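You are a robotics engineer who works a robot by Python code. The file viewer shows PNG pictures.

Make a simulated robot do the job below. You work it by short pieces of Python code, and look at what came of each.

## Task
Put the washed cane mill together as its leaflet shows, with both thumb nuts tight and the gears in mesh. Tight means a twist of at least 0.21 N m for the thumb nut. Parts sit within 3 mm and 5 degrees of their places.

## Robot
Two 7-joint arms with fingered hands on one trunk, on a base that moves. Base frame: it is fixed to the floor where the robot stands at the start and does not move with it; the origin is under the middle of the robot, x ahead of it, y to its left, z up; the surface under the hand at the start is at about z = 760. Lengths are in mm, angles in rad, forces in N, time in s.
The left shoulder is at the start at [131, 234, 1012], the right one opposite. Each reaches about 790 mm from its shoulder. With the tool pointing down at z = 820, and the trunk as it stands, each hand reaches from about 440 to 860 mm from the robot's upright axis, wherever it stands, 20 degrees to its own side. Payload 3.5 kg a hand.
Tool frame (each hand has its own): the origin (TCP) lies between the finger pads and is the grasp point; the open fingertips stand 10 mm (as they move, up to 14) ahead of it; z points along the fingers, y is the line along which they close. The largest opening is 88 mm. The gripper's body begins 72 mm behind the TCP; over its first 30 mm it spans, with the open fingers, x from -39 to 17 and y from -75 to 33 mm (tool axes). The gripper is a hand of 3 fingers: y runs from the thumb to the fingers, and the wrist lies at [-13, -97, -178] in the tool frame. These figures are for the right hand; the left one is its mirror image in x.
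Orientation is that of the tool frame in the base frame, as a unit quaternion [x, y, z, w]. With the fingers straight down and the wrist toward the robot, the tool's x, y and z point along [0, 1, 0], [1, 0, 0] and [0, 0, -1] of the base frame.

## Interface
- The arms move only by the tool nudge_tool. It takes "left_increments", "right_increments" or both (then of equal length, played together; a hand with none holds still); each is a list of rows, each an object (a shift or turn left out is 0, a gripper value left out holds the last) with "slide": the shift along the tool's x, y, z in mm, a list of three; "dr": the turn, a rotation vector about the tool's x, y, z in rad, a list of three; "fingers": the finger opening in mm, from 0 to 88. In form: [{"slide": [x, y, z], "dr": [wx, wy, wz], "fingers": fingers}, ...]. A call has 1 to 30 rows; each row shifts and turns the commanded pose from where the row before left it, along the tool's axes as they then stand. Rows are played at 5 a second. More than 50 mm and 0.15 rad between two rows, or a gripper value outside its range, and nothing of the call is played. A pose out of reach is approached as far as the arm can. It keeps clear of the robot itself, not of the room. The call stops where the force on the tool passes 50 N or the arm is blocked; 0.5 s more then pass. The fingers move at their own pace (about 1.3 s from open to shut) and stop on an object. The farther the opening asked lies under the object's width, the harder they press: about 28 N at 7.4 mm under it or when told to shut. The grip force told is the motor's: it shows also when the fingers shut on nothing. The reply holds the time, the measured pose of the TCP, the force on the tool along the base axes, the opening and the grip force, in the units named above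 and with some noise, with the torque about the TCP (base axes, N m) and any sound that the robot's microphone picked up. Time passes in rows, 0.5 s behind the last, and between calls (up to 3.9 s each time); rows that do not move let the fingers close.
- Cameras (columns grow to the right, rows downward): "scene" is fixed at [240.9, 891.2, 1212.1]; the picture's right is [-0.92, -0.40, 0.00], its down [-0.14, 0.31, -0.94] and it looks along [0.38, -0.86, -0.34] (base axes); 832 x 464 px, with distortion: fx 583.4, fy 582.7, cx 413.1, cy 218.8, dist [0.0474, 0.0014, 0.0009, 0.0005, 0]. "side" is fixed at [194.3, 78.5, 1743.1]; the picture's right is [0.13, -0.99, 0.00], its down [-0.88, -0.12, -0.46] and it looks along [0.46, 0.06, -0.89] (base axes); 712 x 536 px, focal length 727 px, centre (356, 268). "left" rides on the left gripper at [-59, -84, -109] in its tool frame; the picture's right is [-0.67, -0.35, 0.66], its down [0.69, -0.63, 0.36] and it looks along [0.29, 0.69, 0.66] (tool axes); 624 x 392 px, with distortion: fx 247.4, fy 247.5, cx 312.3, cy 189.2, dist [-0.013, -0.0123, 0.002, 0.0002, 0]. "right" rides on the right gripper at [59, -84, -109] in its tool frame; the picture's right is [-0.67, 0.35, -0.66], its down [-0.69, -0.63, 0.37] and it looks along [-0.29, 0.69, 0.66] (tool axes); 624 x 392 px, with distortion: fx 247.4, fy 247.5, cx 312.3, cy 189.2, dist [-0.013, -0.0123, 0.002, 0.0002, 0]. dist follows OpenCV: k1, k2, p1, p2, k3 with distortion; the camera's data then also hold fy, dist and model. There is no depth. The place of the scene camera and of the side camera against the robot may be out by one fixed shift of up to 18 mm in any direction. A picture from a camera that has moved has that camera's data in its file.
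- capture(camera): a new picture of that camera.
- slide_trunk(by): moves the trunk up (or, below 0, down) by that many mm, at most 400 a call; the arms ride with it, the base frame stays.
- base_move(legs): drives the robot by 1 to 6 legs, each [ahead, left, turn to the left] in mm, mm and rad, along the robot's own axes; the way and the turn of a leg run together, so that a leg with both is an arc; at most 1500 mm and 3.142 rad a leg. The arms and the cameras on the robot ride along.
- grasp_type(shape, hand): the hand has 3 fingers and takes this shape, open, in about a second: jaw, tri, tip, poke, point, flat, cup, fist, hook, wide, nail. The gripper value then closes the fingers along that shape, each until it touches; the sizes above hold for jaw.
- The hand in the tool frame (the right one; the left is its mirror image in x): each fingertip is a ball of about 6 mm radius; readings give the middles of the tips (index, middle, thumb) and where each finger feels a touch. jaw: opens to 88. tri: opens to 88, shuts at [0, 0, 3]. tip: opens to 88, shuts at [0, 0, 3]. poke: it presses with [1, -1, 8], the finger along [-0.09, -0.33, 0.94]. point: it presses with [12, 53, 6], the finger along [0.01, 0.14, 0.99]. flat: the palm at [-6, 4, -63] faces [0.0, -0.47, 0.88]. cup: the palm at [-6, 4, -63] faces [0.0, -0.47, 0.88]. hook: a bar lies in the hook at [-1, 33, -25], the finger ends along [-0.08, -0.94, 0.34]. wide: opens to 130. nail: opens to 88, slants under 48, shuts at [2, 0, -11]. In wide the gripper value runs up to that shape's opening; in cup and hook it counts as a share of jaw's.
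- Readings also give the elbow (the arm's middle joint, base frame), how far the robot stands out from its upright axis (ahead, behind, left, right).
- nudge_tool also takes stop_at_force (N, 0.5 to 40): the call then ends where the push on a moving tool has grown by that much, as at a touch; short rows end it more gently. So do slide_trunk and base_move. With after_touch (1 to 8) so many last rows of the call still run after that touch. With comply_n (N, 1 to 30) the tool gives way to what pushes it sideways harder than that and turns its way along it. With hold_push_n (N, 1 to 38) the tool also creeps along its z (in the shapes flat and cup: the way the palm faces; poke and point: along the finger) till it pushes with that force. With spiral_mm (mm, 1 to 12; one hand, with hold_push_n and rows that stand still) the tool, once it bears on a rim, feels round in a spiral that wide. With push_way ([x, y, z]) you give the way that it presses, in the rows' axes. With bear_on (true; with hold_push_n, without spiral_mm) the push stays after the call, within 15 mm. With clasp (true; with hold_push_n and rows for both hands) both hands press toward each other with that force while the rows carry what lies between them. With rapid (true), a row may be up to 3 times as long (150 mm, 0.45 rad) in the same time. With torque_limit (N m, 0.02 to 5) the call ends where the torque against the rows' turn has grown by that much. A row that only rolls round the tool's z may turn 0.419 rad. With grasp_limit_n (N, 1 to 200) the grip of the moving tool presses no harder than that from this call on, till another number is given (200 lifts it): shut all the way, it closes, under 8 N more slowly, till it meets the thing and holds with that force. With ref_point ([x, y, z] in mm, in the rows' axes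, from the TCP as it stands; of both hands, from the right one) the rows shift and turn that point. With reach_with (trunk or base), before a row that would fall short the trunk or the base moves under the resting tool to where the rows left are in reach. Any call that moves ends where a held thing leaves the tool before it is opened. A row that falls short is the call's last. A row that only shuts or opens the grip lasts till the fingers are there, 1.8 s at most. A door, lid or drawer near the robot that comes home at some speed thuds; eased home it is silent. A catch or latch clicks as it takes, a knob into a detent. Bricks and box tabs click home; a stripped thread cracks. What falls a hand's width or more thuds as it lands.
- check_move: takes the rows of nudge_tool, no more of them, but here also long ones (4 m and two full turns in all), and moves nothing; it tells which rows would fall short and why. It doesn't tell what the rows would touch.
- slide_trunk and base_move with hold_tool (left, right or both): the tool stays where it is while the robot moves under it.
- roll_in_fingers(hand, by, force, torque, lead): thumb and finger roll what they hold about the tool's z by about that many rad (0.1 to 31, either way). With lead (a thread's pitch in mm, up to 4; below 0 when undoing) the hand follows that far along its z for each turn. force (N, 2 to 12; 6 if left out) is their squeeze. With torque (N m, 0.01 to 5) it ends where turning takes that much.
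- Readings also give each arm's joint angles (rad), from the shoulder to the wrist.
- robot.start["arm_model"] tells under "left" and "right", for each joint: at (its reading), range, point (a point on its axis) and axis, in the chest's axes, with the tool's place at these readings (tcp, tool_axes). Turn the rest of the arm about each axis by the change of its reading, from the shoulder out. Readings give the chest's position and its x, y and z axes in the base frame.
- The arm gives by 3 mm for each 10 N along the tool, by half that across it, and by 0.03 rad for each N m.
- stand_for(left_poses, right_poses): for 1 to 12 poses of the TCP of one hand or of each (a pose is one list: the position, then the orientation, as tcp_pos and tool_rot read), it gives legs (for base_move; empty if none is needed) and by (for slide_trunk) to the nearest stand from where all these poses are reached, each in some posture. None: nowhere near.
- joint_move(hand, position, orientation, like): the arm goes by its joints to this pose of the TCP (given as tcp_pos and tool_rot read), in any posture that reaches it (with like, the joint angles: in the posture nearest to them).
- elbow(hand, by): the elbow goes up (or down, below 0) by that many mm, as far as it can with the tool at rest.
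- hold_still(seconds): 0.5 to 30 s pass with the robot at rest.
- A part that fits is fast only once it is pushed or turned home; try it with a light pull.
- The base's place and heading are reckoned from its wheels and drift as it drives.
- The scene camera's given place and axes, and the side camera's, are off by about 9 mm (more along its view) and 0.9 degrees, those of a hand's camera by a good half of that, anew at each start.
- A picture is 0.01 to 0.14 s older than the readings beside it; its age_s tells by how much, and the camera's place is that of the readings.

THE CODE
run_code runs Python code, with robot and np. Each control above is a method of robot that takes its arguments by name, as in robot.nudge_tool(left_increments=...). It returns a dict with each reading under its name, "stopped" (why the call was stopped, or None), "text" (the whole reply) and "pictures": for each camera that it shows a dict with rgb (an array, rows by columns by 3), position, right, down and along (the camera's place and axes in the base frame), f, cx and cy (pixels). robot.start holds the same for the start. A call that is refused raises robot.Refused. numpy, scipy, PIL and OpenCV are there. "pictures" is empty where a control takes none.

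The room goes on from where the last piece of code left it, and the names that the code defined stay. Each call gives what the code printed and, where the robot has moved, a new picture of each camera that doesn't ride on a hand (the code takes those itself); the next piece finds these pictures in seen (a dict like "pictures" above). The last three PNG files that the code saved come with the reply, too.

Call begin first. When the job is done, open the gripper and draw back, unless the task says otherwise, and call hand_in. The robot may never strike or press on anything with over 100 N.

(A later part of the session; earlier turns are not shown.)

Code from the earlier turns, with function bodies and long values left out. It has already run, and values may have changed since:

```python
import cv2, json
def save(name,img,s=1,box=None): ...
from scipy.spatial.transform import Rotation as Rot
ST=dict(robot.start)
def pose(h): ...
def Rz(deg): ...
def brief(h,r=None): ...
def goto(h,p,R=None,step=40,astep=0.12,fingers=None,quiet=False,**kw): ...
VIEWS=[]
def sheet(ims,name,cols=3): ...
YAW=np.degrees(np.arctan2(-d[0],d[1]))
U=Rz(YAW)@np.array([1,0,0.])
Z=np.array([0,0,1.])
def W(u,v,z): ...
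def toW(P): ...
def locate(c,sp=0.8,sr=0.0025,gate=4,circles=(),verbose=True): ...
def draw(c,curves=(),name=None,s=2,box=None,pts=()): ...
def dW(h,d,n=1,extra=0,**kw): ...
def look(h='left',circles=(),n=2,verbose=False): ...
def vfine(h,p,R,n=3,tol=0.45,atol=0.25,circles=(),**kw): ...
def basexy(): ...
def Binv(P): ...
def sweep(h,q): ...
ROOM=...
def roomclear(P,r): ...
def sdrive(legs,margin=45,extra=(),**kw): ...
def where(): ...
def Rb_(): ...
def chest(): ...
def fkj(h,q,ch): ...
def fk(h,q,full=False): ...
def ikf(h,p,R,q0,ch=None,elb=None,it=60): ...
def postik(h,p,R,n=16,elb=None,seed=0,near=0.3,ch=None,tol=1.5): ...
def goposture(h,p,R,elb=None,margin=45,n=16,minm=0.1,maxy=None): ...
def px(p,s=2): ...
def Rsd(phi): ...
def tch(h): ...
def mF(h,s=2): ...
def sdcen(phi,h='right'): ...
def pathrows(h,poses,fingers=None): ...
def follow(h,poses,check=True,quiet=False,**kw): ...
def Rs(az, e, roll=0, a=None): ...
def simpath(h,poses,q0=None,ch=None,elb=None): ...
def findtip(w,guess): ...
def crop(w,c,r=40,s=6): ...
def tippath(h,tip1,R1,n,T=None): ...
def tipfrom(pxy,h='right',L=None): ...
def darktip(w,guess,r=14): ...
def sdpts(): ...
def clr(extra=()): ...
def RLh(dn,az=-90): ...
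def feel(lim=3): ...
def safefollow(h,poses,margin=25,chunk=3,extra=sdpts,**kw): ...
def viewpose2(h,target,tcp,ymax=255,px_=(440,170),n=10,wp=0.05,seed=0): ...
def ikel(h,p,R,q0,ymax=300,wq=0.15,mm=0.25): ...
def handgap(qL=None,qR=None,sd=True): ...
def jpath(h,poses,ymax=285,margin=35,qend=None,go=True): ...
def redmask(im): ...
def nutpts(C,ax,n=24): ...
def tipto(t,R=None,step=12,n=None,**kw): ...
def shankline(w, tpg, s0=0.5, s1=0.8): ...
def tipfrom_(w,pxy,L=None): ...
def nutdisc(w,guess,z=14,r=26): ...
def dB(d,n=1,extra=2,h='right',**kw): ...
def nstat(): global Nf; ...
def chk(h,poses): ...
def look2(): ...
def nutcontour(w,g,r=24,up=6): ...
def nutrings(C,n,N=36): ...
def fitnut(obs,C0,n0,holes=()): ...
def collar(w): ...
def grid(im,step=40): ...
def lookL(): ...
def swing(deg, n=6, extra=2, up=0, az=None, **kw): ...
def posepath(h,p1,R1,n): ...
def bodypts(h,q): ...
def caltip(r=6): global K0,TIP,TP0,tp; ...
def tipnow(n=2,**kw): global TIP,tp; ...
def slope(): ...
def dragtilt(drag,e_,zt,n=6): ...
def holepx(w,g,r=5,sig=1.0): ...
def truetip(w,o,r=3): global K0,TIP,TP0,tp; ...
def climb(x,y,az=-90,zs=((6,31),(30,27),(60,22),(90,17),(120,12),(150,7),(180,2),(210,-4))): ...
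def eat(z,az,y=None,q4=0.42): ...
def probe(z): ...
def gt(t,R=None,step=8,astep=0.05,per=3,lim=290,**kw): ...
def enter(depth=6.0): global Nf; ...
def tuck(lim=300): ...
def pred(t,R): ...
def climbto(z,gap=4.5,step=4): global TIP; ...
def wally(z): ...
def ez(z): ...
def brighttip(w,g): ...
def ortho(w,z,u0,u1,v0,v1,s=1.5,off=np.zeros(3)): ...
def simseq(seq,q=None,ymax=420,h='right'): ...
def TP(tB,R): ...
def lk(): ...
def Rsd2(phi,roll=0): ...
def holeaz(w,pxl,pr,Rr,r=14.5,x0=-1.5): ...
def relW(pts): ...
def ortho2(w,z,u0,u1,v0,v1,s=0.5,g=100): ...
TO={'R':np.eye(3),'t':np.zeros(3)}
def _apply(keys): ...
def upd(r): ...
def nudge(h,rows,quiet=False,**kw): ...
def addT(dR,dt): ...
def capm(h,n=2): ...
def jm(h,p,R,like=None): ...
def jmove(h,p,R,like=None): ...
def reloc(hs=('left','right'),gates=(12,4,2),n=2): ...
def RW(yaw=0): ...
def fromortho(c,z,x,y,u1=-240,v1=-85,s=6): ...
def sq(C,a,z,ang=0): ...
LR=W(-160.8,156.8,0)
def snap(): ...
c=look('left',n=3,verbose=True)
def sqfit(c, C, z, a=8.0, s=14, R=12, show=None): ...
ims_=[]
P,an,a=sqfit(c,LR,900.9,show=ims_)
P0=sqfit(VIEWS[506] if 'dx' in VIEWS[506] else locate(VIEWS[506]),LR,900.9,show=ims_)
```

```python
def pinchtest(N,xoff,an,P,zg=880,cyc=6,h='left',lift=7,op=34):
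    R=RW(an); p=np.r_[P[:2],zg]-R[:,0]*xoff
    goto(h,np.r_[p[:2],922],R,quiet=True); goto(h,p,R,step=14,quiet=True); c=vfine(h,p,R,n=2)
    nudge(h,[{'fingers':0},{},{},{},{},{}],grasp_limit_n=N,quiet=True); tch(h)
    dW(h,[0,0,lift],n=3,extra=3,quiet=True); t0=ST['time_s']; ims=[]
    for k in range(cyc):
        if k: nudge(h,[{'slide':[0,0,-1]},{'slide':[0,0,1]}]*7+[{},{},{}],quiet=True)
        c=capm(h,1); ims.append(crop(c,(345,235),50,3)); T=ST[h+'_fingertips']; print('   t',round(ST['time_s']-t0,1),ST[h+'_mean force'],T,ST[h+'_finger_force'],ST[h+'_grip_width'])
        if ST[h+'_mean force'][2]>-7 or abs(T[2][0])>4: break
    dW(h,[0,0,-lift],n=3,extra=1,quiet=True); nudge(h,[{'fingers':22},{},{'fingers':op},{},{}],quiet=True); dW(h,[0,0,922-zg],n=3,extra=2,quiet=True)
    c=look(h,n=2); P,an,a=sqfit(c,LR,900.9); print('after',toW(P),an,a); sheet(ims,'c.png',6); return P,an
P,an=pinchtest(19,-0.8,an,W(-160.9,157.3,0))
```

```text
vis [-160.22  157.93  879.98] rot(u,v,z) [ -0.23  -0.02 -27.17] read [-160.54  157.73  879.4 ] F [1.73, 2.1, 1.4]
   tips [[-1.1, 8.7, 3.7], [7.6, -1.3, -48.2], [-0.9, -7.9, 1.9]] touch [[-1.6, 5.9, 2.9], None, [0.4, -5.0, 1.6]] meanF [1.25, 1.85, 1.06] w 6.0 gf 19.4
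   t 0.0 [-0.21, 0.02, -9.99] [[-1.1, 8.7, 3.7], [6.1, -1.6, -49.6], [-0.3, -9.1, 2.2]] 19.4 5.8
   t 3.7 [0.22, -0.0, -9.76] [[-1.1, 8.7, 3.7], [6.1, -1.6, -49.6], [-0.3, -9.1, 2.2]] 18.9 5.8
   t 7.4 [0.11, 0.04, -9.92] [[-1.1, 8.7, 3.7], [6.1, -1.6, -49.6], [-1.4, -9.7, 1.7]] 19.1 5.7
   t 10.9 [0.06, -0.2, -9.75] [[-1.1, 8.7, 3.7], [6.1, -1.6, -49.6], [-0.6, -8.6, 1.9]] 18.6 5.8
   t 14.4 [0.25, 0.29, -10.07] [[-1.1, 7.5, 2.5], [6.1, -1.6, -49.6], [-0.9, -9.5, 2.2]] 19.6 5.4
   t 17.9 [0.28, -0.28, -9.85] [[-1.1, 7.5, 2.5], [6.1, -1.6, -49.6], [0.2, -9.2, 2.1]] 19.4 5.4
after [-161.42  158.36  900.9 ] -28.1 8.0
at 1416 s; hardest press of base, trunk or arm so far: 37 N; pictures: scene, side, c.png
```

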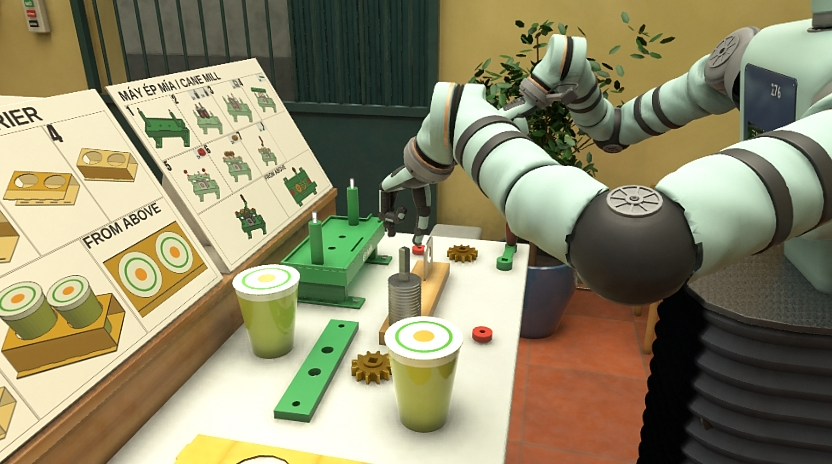

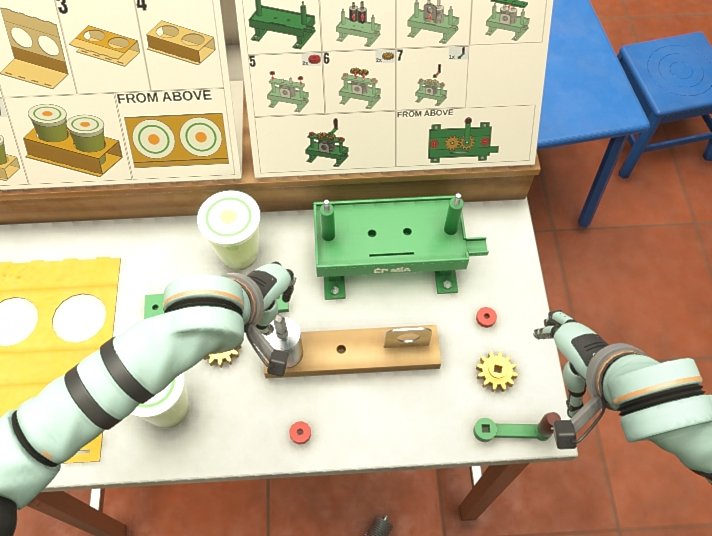

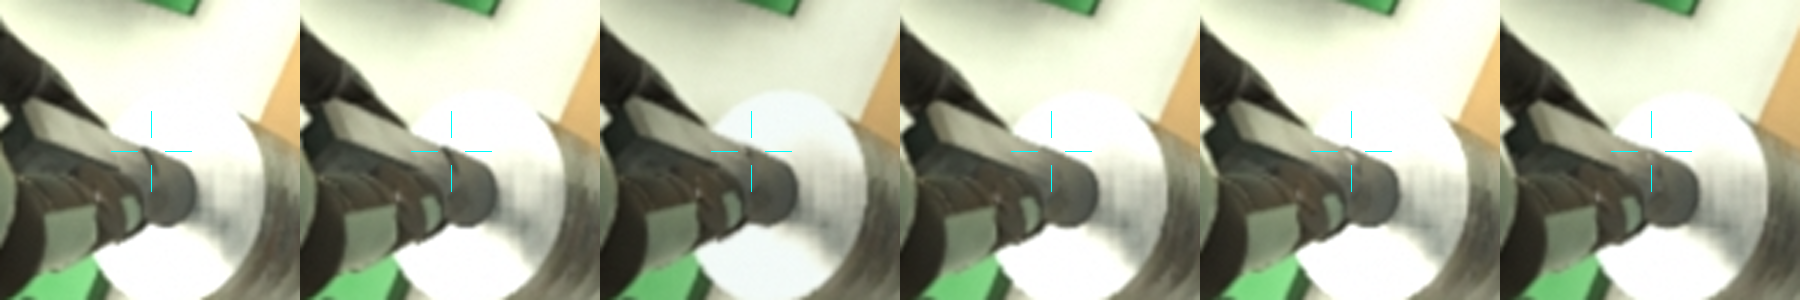

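```python
P,an=pinchtest(13,-0.8,an,W(-160.9,157.5,0),cyc=4)
```

```text
vis [-160.75  158.23  880.14] rot(u,v,z) [  0.08  -0.09 -28.15] read [-161.83  158.36  879.9 ] F [0.28, -0.32, -0.4]
   tips [[-1.0, 6.8, 4.0], [7.9, -3.5, -48.2], [-0.3, -9.7, 1.0]] touch [[-1.1, 4.0, 5.0], None, [0.5, -8.1, 2.6]] meanF [1.54, -0.3, 0.55] w 3.2 gf 13.3
   t 0.0 [0.44, 0.0, -8.43] [[-1.0, 6.8, 4.0], [8.2, -1.8, -49.3], [-1.0, -11.1, 1.5]] 13.0 2.6
   t 3.5 [1.28, -0.08, -5.81] [[-1.0, 6.8, 4.0], [8.2, -1.8, -49.3], [0.2, -10.9, 2.1]] 12.6 3.9
after [-161.26  158.31  900.9 ] -28.5 8.13
at 1434 s; hardest press of base, trunk or arm so far: 37 N; pictures: scene, side, c.png
```

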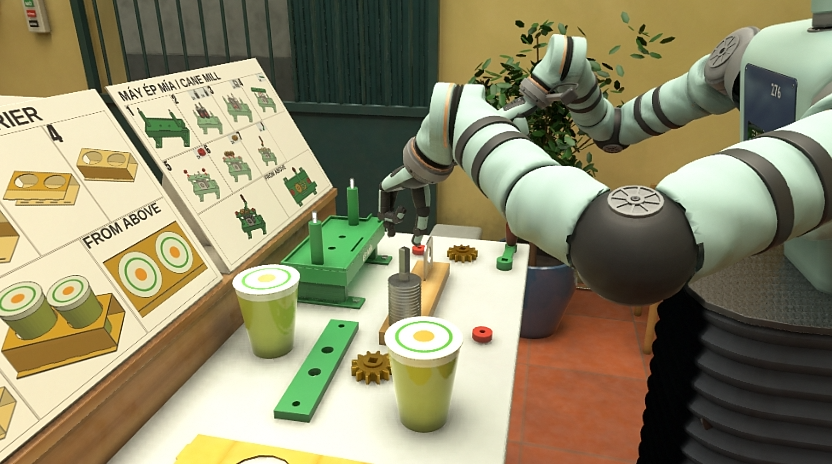

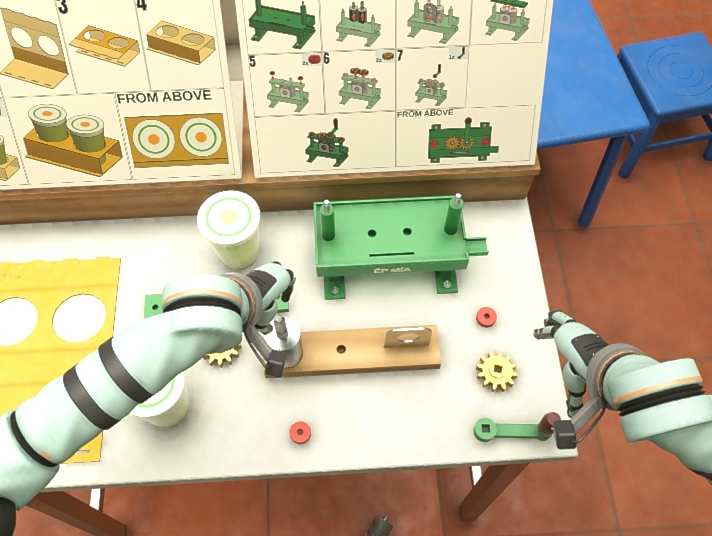

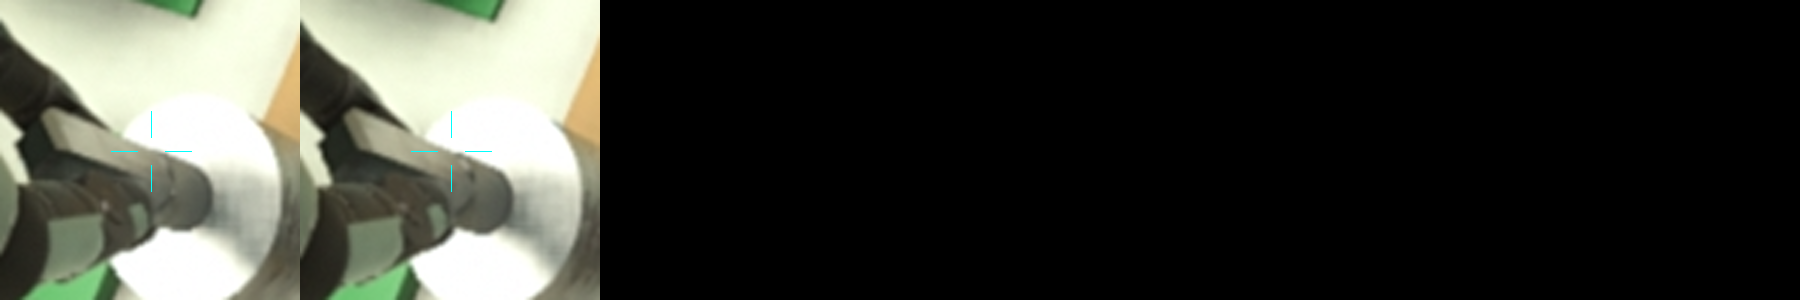

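```python
ROOM['cup1']=((-45,183,760),(45,275,875)); ROOM['cup2']=((-268,278,760),(-178,370,875)); ROOM['lroller']=((-186,132,760),(-136,182,902)); ROOM['mill']=((-58,-112,760),(50,112,840)); ROOM['postL']=((-11,79,760),(11,101,920)); ROOM['postR']=((-11,-101,760),(11,-79,920)); ROOM['plate']=((-165,-45,760),(-156,20,837))
follow('left',posepath('left',W(-250,200,975),RW(-10),3),quiet=True)
H0=W(-291.5,-189.8,0); H1=W(-303,35,0)
def Rside(daz,beta=22,h='left'):
    z=Rz(daz-beta+YAW)@np.array([1,0,0.]); x=-Z; return np.c_[x,np.cross(z,x),z]
print('right pick',chk('right',[(H0+[0,0,870],RW(40)),(H0+[0,0,860],RW(85)),(H0+[0,0,812],RW(85)),(W(-285,-80,822),RW(35)),(H1+[0,0,815],RW(-29))]))
for bu in (0,-60,-120):
    ch=chest(); ch=(ch[0],ch[1]+U*bu)
    o=postik('left',H1+[0,0,802],Rside(-20),n=14,ch=ch)
    print(bu,[(x[1].round(2).tolist(),round(x[2],2),(Binv(x[3])-[bu,0,0]).round(0).tolist()) for x in o[:3]])
Rs_=Rside(-20); p_=H1+[0,0,802]
print(robot.stand_for(left_poses=[[float(x) for x in np.r_[TO['R'].T@(p_-TO['t']),Rot.from_matrix(TO['R'].T@Rs_).as_quat()]]])['text'])
```

```text
right pick ok
0 [([0.4, 0.38, -1.19, 1.79, 1.48, 1.41, -0.34], np.float64(0.72), [148.0, 321.0, 834.0]), ([1.11, 0.38, -1.95, 1.79, 0.2, -2.37, -1.75], np.float64(0.5), [319.0, 280.0, 941.0]), ([-0.02, 0.08, -0.75, 1.78, 1.33, 0.74, -0.22], np.float64(0.48), [24.0, 245.0, 814.0])]
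-60 [([0.5, 0.35, -1.11, 1.66, 1.6, 1.3, -0.26], np.float64(0.75), [181.0, 309.0, 842.0]), ([1.31, 0.34, -2.07, 1.66, 0.35, -2.23, -1.62], np.float64(0.5), [350.0, 252.0, 987.0]), ([0.94, 0.45, -1.63, 1.66, -0.25, -1.85, -2.18], np.float64(0.82), [288.0, 310.0, 914.0])]
-120 [([0.6, 0.3, -1.02, 1.48, 1.68, 1.15, -0.16], np.float64(0.7), [210.0, 291.0, 851.0]), ([1.37, 0.32, -2.07, 1.48, 0.26, -1.96, -1.7], np.float64(0.5), [358.0, 244.0, 1002.0]), ([1.08, 0.42, -1.67, 1.49, -0.18, -1.72, -2.11], np.float64(0.82), [317.0, 292.0, 942.0])]
legs: []
by: 0.0
at 1439 s; hardest press of base, trunk or arm so far: 37 N; pictures: scene, side
```

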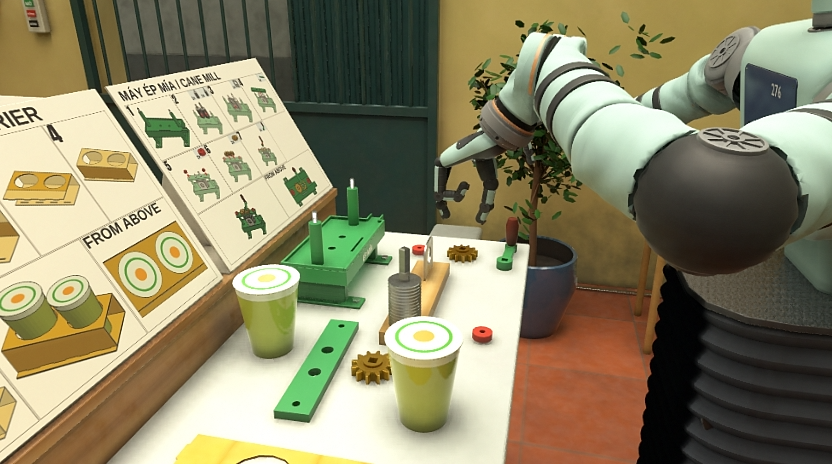

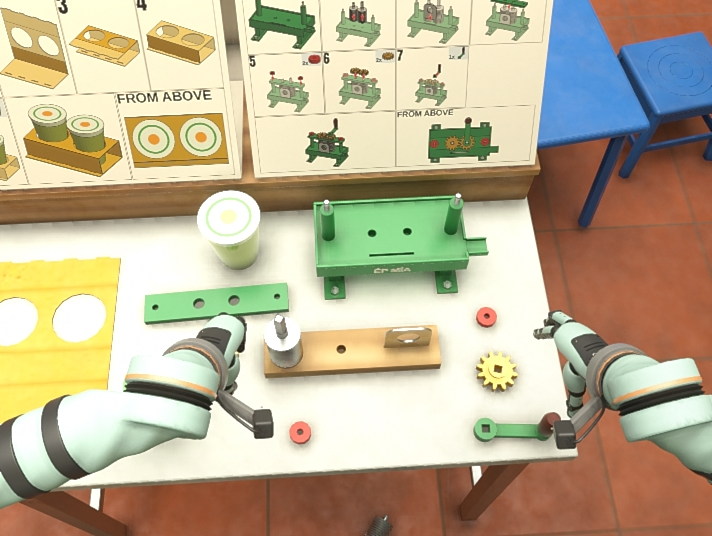

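```python
upd(robot.grasp_type(shape='tri',hand='right'))
follow('right',posepath('right',H0+[0,0,875],RW(85.4),6),quiet=True); nudge('right',[{'fingers':42},{},{},{}],quiet=True); print(Binv(ST['right_elbow']))
c=vfine('right',H0+[0,0,850],RW(85.4),n=2)
r=goto('right',H0+[0,0,810],RW(85.4),step=10,stop_at_force=2.5)
nudge('right',[{'fingers':0},{},{},{},{}],grasp_limit_n=12,quiet=True); tch('right')
dW('right',[0,0,6],n=2,extra=3); tch('right'); wr=capm('right',2); save('a.png',wr['rgb'],2)
```

```text
[ 208.26 -418.55  914.3 ]
vis [-290.59 -189.84  849.43] rot(u,v,z) [-0.27 -0.18 85.65] read [-291.65 -190.57  849.5 ] F [0.11, 0.19, -0.8]
right t=1449.6 p [ 485.57 -134.24  810.9 ] yaw/pitch/roll [95.53 -0.11 -0.12] F [ 0.59 -0.24 -0.7 ] T [ 0.01 -0.   -0.03] w 42.7 gf 0.1  
   tips [[8.8, 8.5, 3.2], [-8.1, 13.1, 2.5], [1.1, -17.9, 2.3]] touch [[5.5, 6.0, 3.6], [-7.4, 8.8, 3.2], [-0.5, -14.3, 1.7]] meanF [-0.14, -0.18, 0.07] w 15.9 gf 8.6
right t=1453.5 p [ 486.16 -132.68  816.1 ] yaw/pitch/roll [95.53  0.01 -0.11] F [ 0.36 -0.72 -1.2 ] T [-0.01  0.02 -0.03] w 15.3 gf 11.8  
   tips [[6.3, 9.2, 3.1], [-7.8, 12.7, 2.7], [-0.3, -17.1, 2.1]] touch [[3.7, 6.3, 3.4], [-6.0, 9.4, 3.3], [-0.9, -13.5, 2.0]] meanF [-0.08, -0.08, -1.53] w 15.3 gf 11.8
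at 1454 s; hardest press of base, trunk or arm so far: 37 N; pictures: scene, side, a.png
```

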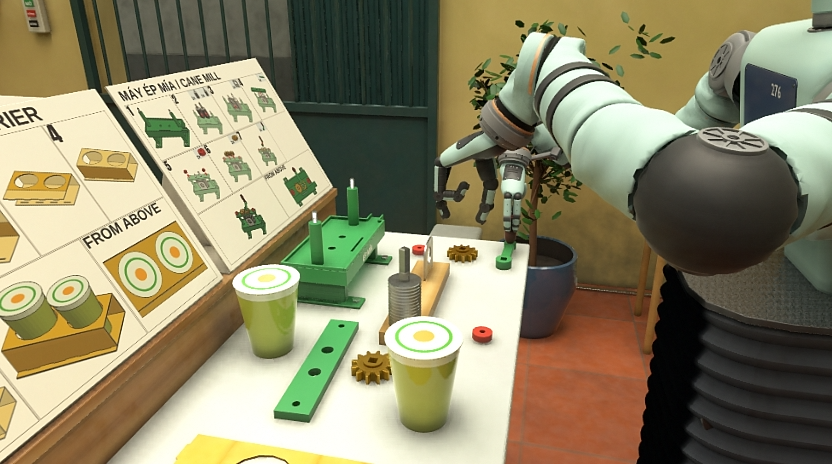

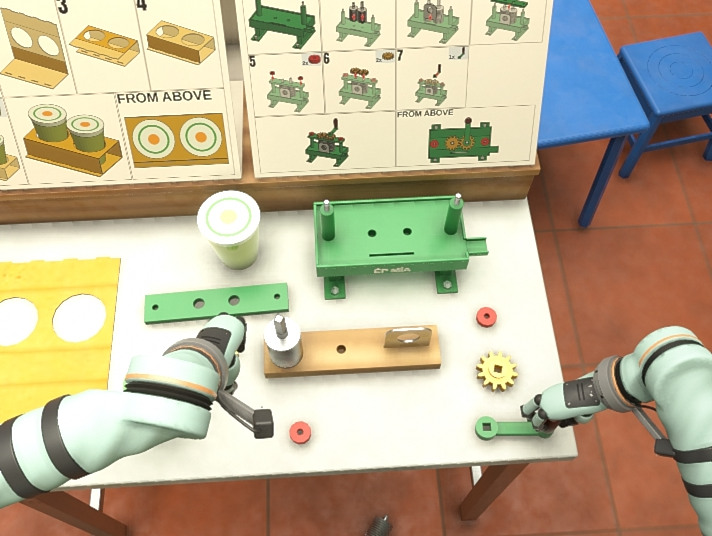

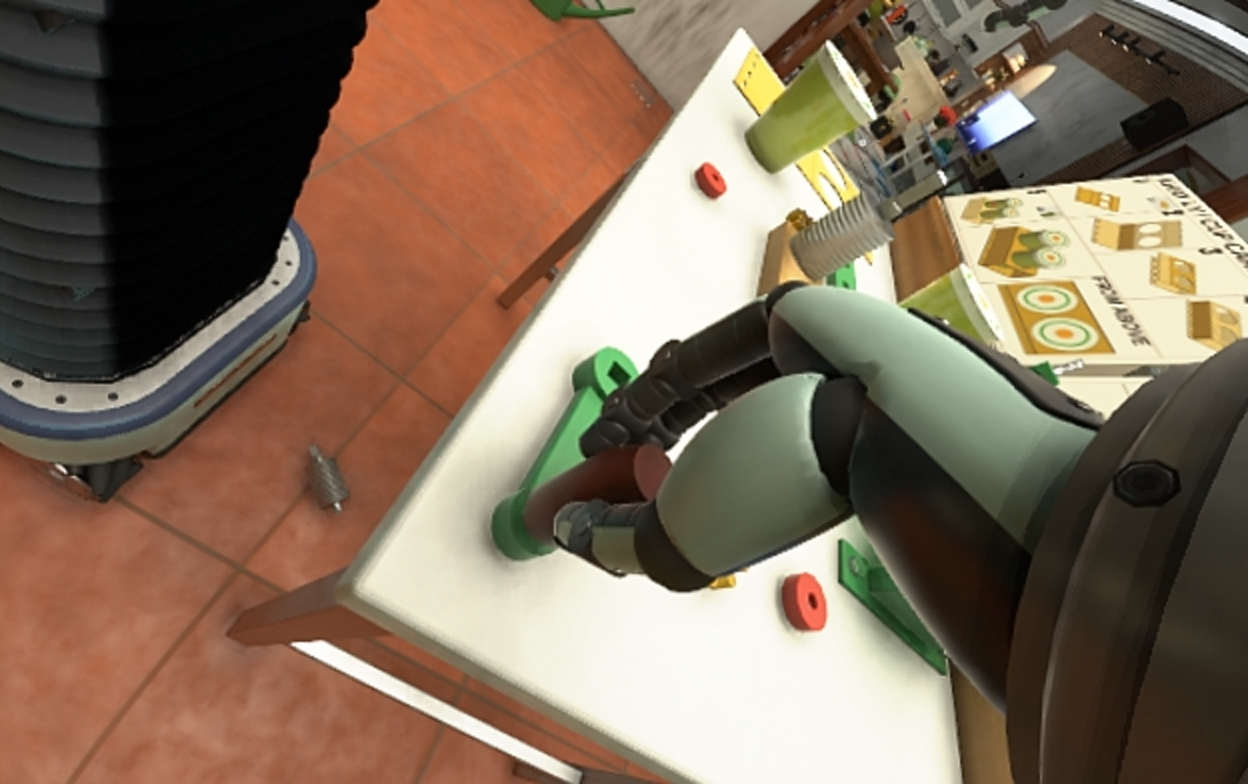

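```python
ps=[(W(-298,-150,817),RW(85)),(W(-300,-110,817),RW(80)),(W(-301,-80,817),RW(62)),(W(-302,-50,817),RW(42)),(W(-302,-20,817),RW(22)),(W(-302,10,817),RW(2)),(W(-302,35,817),RW(-20))]
r=follow('right',ps,quiet=True); tch('right')
r=goto('right',W(-302,35,809),RW(-20),step=2,stop_at_force=2.5)
nudge('right',[{'fingers':26},{},{'fingers':44},{}],quiet=True); dW('right',[0,0,70],n=3,quiet=True)
follow('right',posepath('right',W(-215,-40,900),RW(20),4),quiet=True); nudge('right',[{},{}],quiet=True)
c=look('right',n=3,verbose=True); cl=look('left',n=3,verbose=True)
sheet([ortho2(c_,775,-340,-190,-30,90,5,20) for c_ in (c,cl)]+[ortho2(c_,826.4,-340,-190,-30,90,5,20) for c_ in (c,)],'b.png',3)
```

```text
tips [[7.3, 8.4, 3.1], [-5.9, 12.5, 3.4], [-1.0, -17.0, 1.5]] touch [[4.9, 6.4, 3.3], [-5.3, 10.2, 2.4], [-0.6, -12.8, 2.0]] meanF [-0.08, -0.08, -1.53] w 15.4 gf 12.2
right t=1459.5 p [435.13  83.25 811.5 ] yaw/pitch/roll [-9.58  0.09  0.08] F [-0.49  0.23 -1.4 ] T [-0.04 -0.03 -0.01] w 16.1 gf 12.6 STOP: stopped in row 5 (right hand): the force on the tool changed by as much as was asked; the commanded pose now lies on the row's line, as far along as the tool got
loc 535 n 94 med 0.28 dpos [0.93 0.05 0.06] drot [ 0.11 -0.16 -0.05]
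loc 536 n 111 med 0.25 dpos [ 1.36  0.25 -0.58] drot [-0.1   0.1   0.05]
at 1467 s; hardest press of base, trunk or arm so far: 37 N; pictures: scene, side, b.png
```

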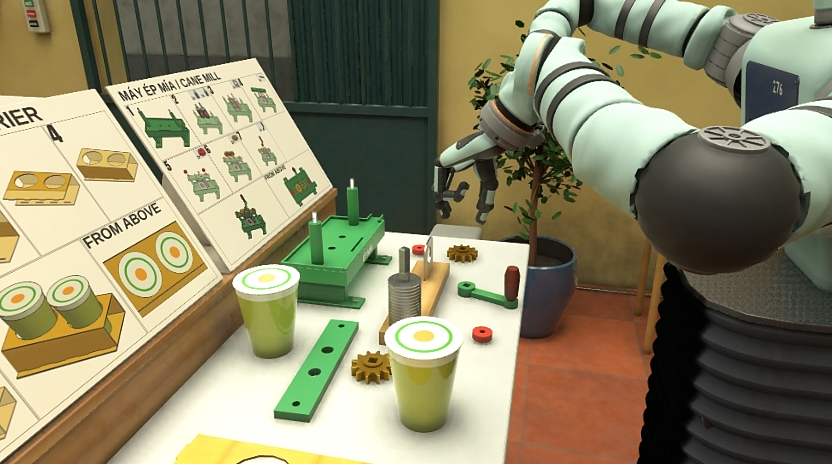

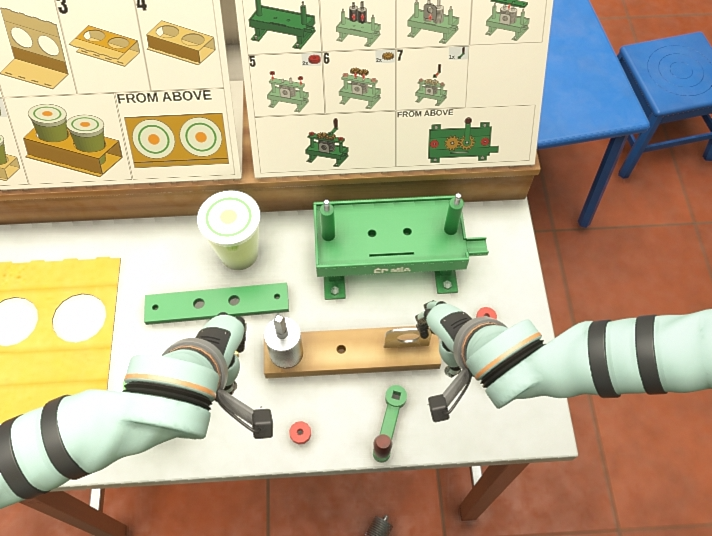

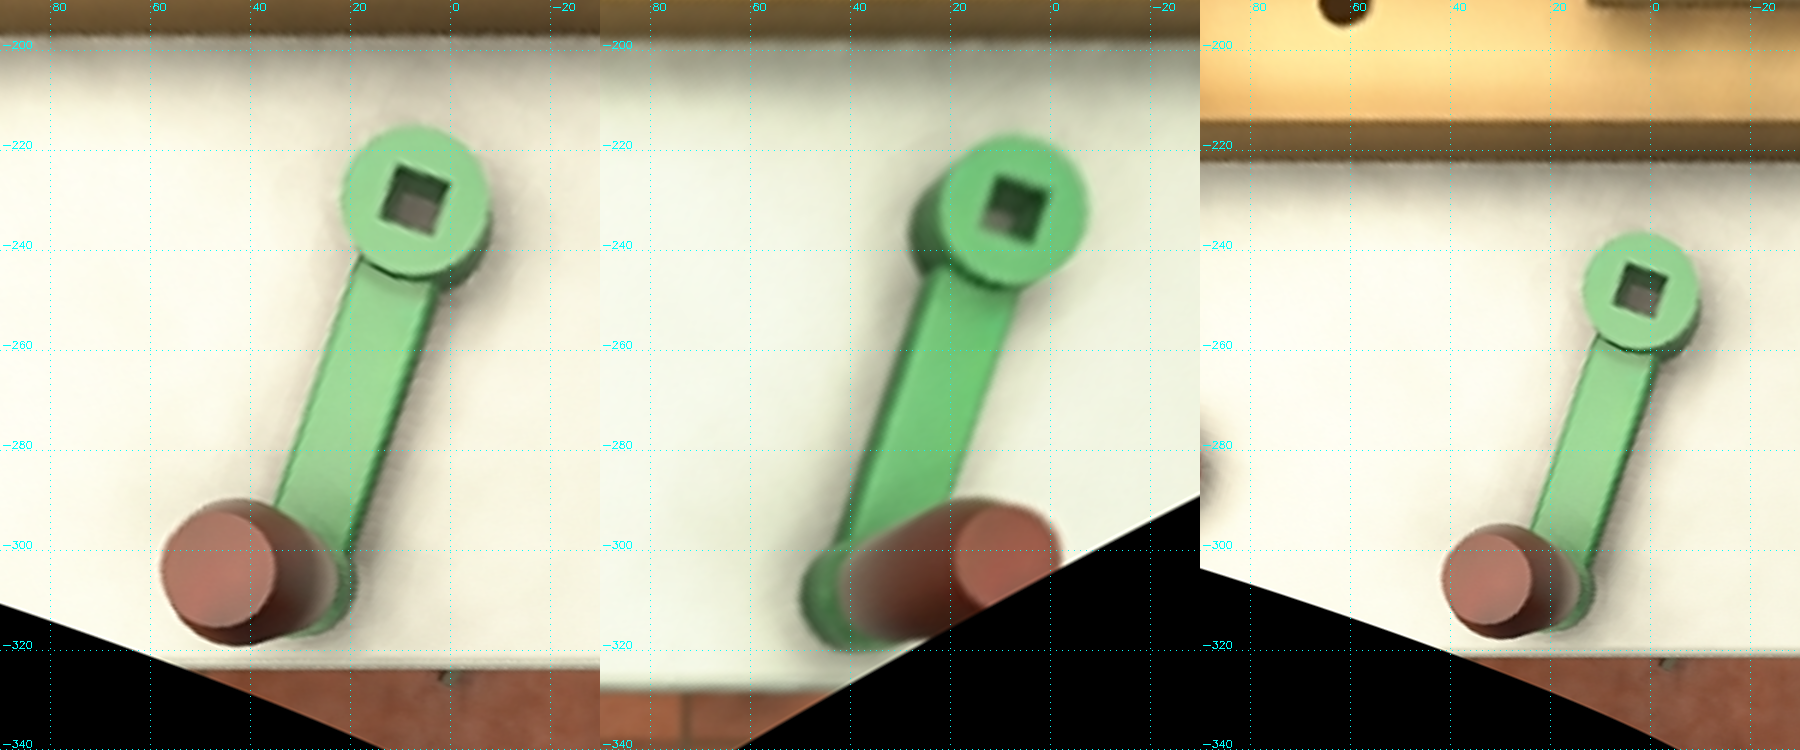

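```python
H1=W(-305.8,32.5,0); DAZ=-18.6
follow('right',posepath('right',W(-250,-150,930),RW(20),3),quiet=True)
r=sdrive([[-70,0,0]],margin=10); reloc(); Rb=basexy()[1]
upd(robot.grasp_type(shape='jaw',hand='left')); nudge('left',[{'fingers':50},{},{},{}],quiet=True)
Rs_=Rside(DAZ,24); pg=H1+[0,0,800]; pre=pg-Rs_[:,2]*70+[0,0,45]
qA,er,el=ikel('left',pre,Rs_,np.array([0.5,0.35,-1.11,1.66,1.6,1.3,-0.26]),ymax=400); print(qA,er,el); q0=np.array(ST['left_joint angles']); print(q0)
for t in np.linspace(0,1,9):
    q=q0+(qA-q0)*t; p,R,ps=fk('left',q,True); print(round(t,2),toW(p).round(0),Binv(ps[3]).round(0),Binv(ps[5]).round(0),min((round(roomclear(P,r)[0]),roomclear(P,r)[1]) for P,r in bodypts('left',q)),round(handgap(qL=q,sd=False)))
```

```text
clearance (93, 'lroller', 0, array([508., 161., 977.]))
base [-61.66, -15.94, 0.19641] stop None [536.0, 261.0, 523.0, 527.0]
reloc [ 3.4  -1.59  0.42] [99, 65] med 0.36
base uv [-806.   18.] hd 1.3
[ 0.37  0.55 -1.09  2.    1.62  1.31 -0.38] 0.0 [149. 372. 857.]
[ 1.23  1.16 -0.84  2.21  1.55 -1.72  1.62]
0.0 [-320.  194.  978.] [ 292.  459. 1107.] [ 397.  196. 1155.] (113, 'lroller') 236
0.12 [-360.  123.  934.] [ 292.  452. 1072.] [ 402.  189. 1107.] (127, 'lroller') 212
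0.25 [-396.   60.  921.] [ 287.  444. 1035.] [ 399.  181. 1059.] (146, 'table') 163
0.38 [-417.   13.  931.] [276. 436. 999.] [ 390.  172. 1012.] (164, 'cup2') 125
0.5 [-418.  -13.  948.] [260. 426. 964.] [373. 162. 967.] (157, 'cup2') 96
0.62 [-400.  -16.  957.] [239. 415. 932.] [351. 150. 925.] (148, 'table') 99
0.75 [-374.    3.  946.] [212. 402. 903.] [323. 137. 889.] (131, 'table') 120
0.88 [-355.   38.  909.] [182. 388. 877.] [290. 122. 857.] (119, 'table') 162
1.0 [-357.   80.  845.] [149. 372. 857.] [254. 105. 832.] (63, 'table') 206
at 1473 s; hardest press of base, trunk or arm so far: 37 N; pictures: scene, side
```

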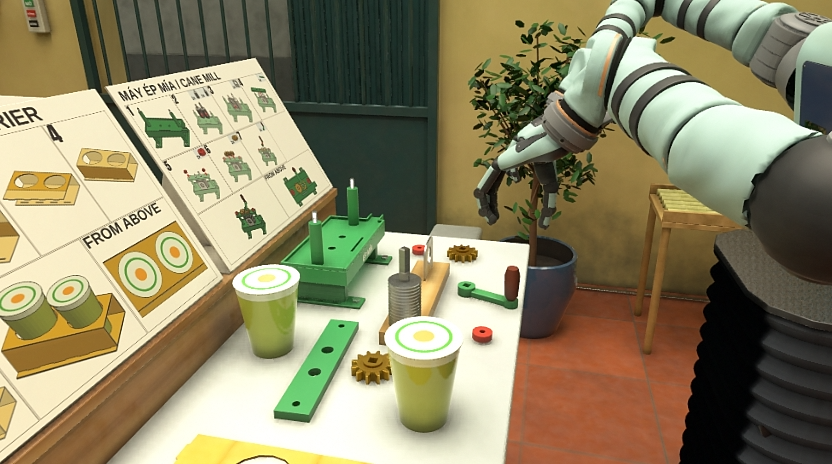

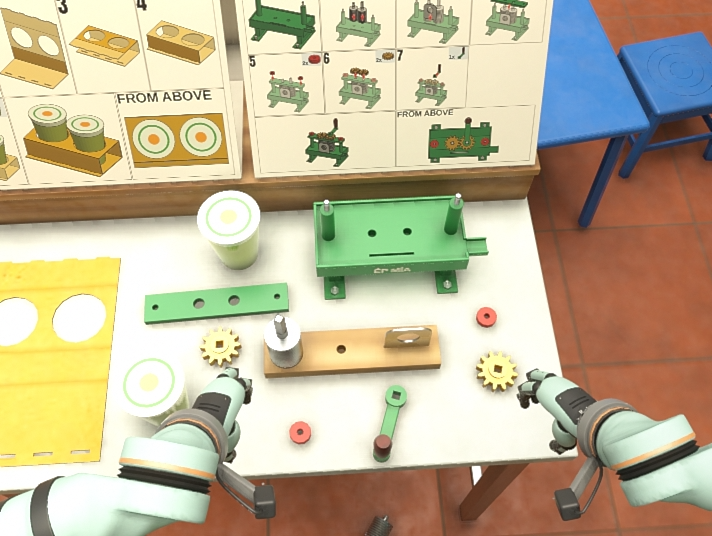

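```python
import time, inspect
names=['upd','reloc','pose','brief','tch','mF','nudge','goto','dW','dB','follow','posepath','chk','inreach','jm','jmove','jpath','ikel','postik','fk','chest','armclear','handgap','roomclear','clr','driveclear','sdrive','legsW','relW','bmove','where','B','Binv','basexy','Rb','RW','Rside','Rz','capm','corr','look','vfine','locate','proj','ray','onz','tri','crop','grid','draw','sheet','save','ortho2','sq','sqfit','nutdisc','fitroller','pinchtest','W','toW']
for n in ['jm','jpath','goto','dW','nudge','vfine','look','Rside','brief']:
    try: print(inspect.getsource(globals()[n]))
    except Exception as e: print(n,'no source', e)
for cam in ['scene','side']:
    c=robot.capture(camera=cam)
    print(c.keys() if hasattr(c,'keys') else type(c))
    p=c['pictures'][cam]
    save(cam+'_now.png',p['rgb'],s=2)
brief('left'); brief('right'); print(where())
print(H1,DAZ,pg,pre,qA)
```

```text
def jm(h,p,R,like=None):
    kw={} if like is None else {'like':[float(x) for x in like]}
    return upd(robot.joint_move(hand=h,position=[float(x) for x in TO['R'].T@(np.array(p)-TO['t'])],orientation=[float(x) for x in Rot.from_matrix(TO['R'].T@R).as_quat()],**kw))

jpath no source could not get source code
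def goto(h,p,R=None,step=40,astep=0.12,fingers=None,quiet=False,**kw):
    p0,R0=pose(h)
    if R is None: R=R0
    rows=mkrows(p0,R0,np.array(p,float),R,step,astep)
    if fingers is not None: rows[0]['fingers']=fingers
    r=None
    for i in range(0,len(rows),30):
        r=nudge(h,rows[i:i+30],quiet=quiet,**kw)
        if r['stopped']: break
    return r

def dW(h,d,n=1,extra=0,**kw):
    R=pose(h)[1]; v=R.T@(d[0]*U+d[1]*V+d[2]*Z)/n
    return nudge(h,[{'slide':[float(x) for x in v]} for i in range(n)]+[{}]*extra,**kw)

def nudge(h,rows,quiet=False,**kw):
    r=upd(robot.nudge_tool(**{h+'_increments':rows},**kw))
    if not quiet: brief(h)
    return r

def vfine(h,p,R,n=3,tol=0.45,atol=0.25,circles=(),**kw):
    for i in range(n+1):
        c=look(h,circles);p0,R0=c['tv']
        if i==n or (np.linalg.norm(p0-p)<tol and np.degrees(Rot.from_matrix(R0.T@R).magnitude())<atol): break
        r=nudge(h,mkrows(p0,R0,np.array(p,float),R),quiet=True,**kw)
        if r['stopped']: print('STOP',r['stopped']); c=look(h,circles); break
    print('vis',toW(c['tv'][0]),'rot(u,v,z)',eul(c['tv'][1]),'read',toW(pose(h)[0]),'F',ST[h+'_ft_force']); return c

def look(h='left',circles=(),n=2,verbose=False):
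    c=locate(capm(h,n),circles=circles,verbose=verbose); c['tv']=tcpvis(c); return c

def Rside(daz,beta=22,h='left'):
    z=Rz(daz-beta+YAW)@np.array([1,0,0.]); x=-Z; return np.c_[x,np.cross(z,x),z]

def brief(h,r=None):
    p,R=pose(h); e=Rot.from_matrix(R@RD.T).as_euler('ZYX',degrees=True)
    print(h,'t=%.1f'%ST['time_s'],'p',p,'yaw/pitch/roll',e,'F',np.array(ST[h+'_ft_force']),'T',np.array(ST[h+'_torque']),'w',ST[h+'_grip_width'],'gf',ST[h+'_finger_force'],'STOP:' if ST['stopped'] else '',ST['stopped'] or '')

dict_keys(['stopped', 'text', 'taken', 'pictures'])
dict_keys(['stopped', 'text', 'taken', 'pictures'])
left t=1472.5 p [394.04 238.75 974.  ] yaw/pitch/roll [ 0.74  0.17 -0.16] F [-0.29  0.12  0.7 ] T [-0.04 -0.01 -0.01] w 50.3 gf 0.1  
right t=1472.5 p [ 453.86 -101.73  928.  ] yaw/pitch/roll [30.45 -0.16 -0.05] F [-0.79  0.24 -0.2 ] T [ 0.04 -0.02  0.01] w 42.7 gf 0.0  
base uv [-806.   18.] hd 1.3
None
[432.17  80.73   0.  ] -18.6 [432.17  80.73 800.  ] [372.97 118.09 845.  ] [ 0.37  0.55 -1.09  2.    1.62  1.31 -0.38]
at 1473 s; hardest press of base, trunk or arm so far: 37 N; pictures: scene_now.png, side_now.png
```

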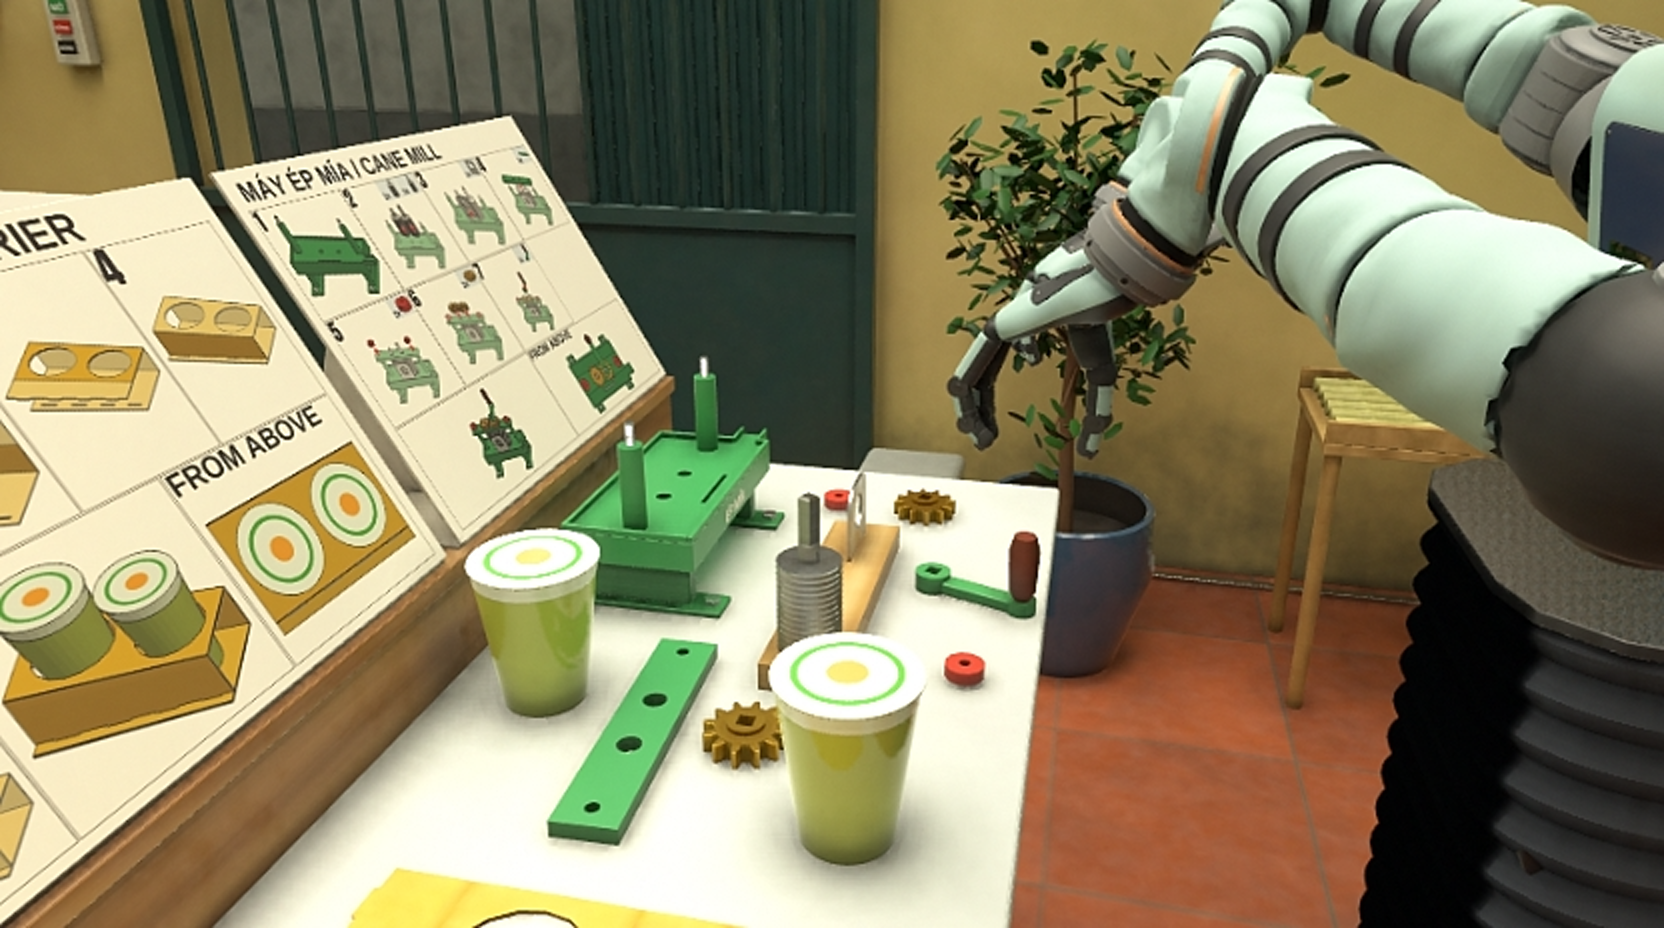

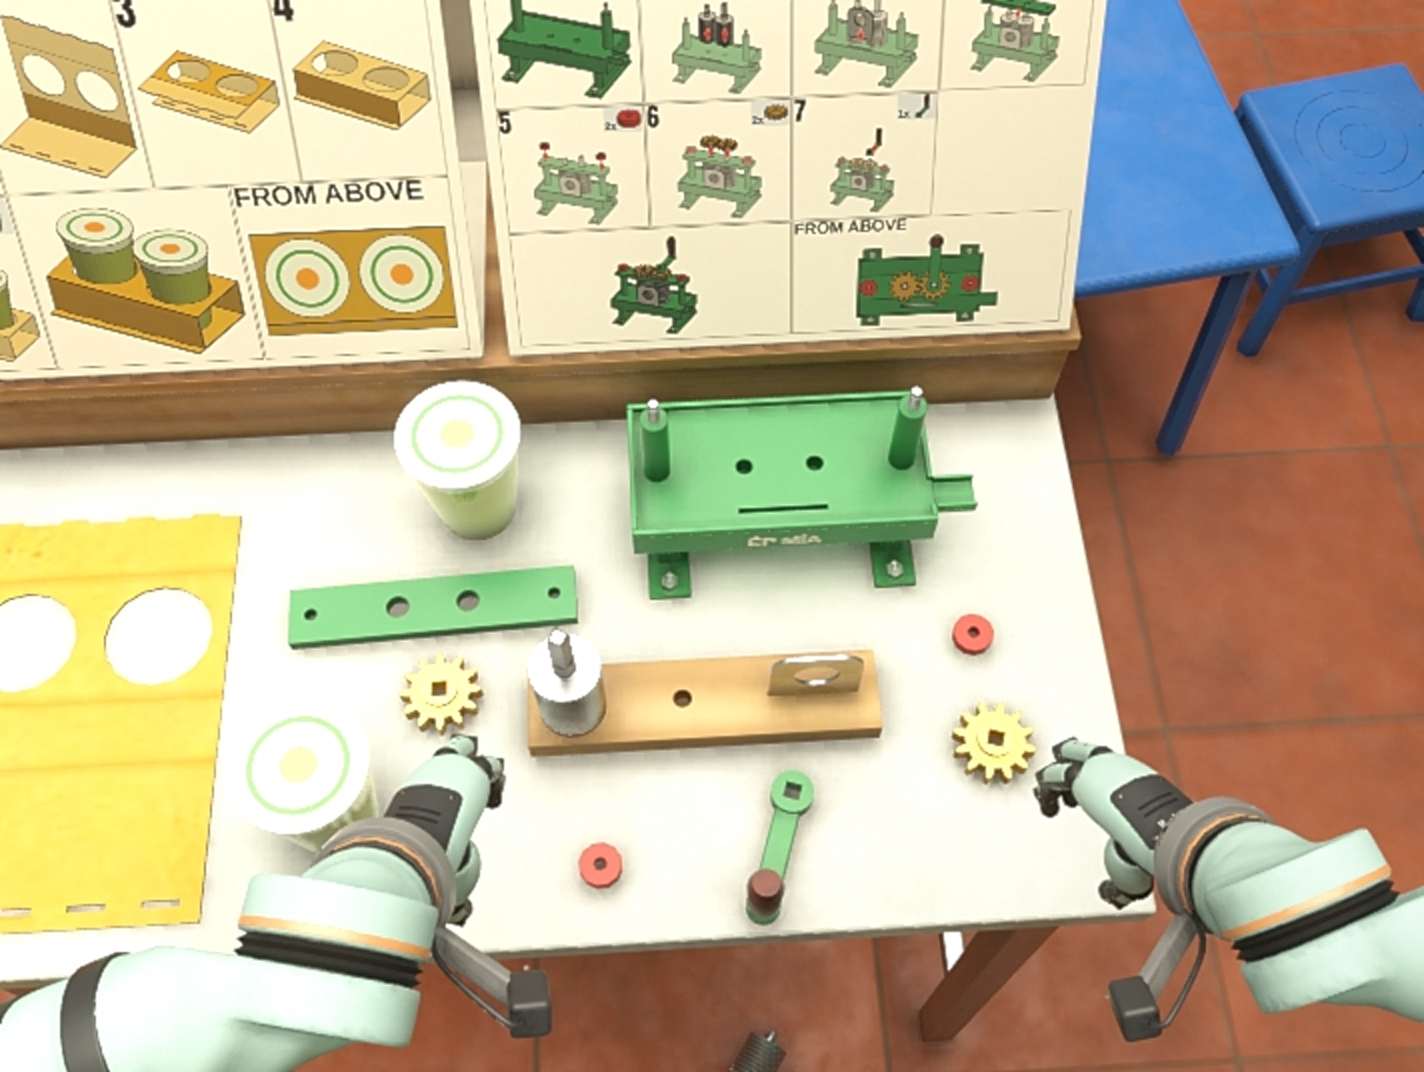

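```python
q0=np.array(ST['left_joint angles'])
print(fk('left',q0)[0], pose('left')[0])
print(toW(fk('left',qA)[0]), toW(pre))
for s in (0.25,0.5,0.75):
    q=q0+(np.array(qA)-q0)*s
    p,R=fk('left',q)
    try:
        jm('left',p,R,like=q); print(s,toW(pose('left')[0]),np.round(ST['left_joint angles'],2),ST['stopped'])
    except robot.Refused as e:
        print('refused',s,e); break
    if ST['stopped']: break
```

```text
[388.96 237.51 977.54] [394.04 238.75 974.  ]
[-357.33   79.88  845.  ] [-357.33   79.88  845.  ]
0.25 [-395.75   59.81  921.7 ] [ 1.02  1.01 -0.9   2.18  1.55 -0.97  1.14] None
0.5 [-415.36  -12.11  948.4 ] [ 0.79  0.86 -0.95  2.12  1.52 -0.22  0.68] None
refused 0.75 it found no way there; nothing moved
at 1475 s; hardest press of base, trunk or arm so far: 37 N; pictures: scene, side
```

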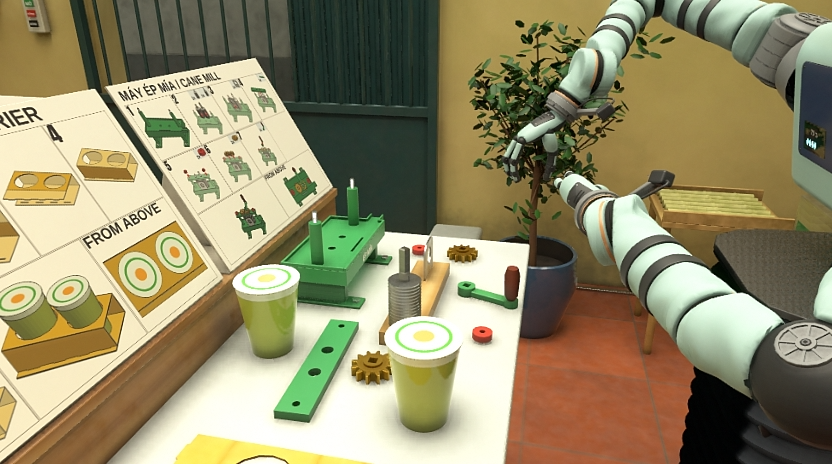

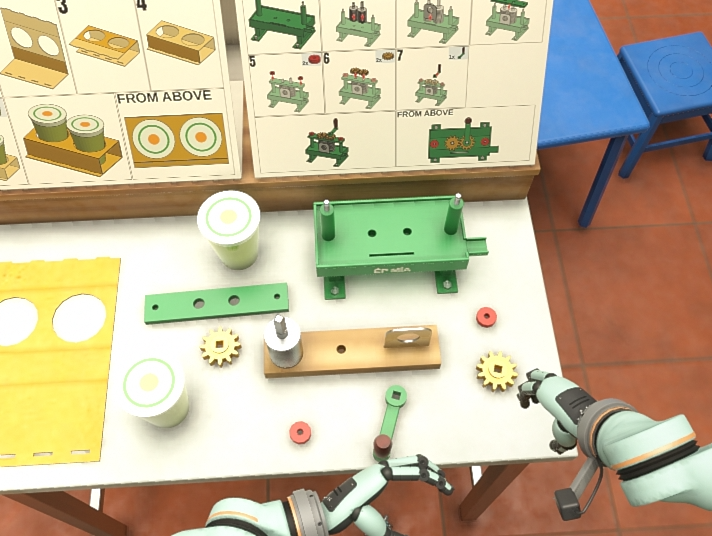

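```python
dW('right',[-20,-120,0],n=4,extra=1)
print(toW(ST['right_elbow']))
for s in (0.75,1.0):
    q=q0+(np.array(qA)-q0)*s
    p,R=fk('left',q)
    try:
        jm('left',p,R,like=q); print(s,toW(pose('left')[0]),np.round(ST['left_joint angles'],2),ST['stopped'])
    except robot.Refused as e:
        print('refused',s,e); break
    if ST['stopped']: break
```

```text
right t=1477.2 p [ 455.61 -223.59  929.1 ] yaw/pitch/roll [30.45 -0.1   0.05] F [0.15 0.89 0.1 ] T [-0.01  0.03  0.02] w 42.7 gf 0.1  
[-627.78 -490.72 1225.1 ]
refused 0.75 it found no way there; nothing moved
at 1477 s; hardest press of base, trunk or arm so far: 37 N; pictures: scene, side
```

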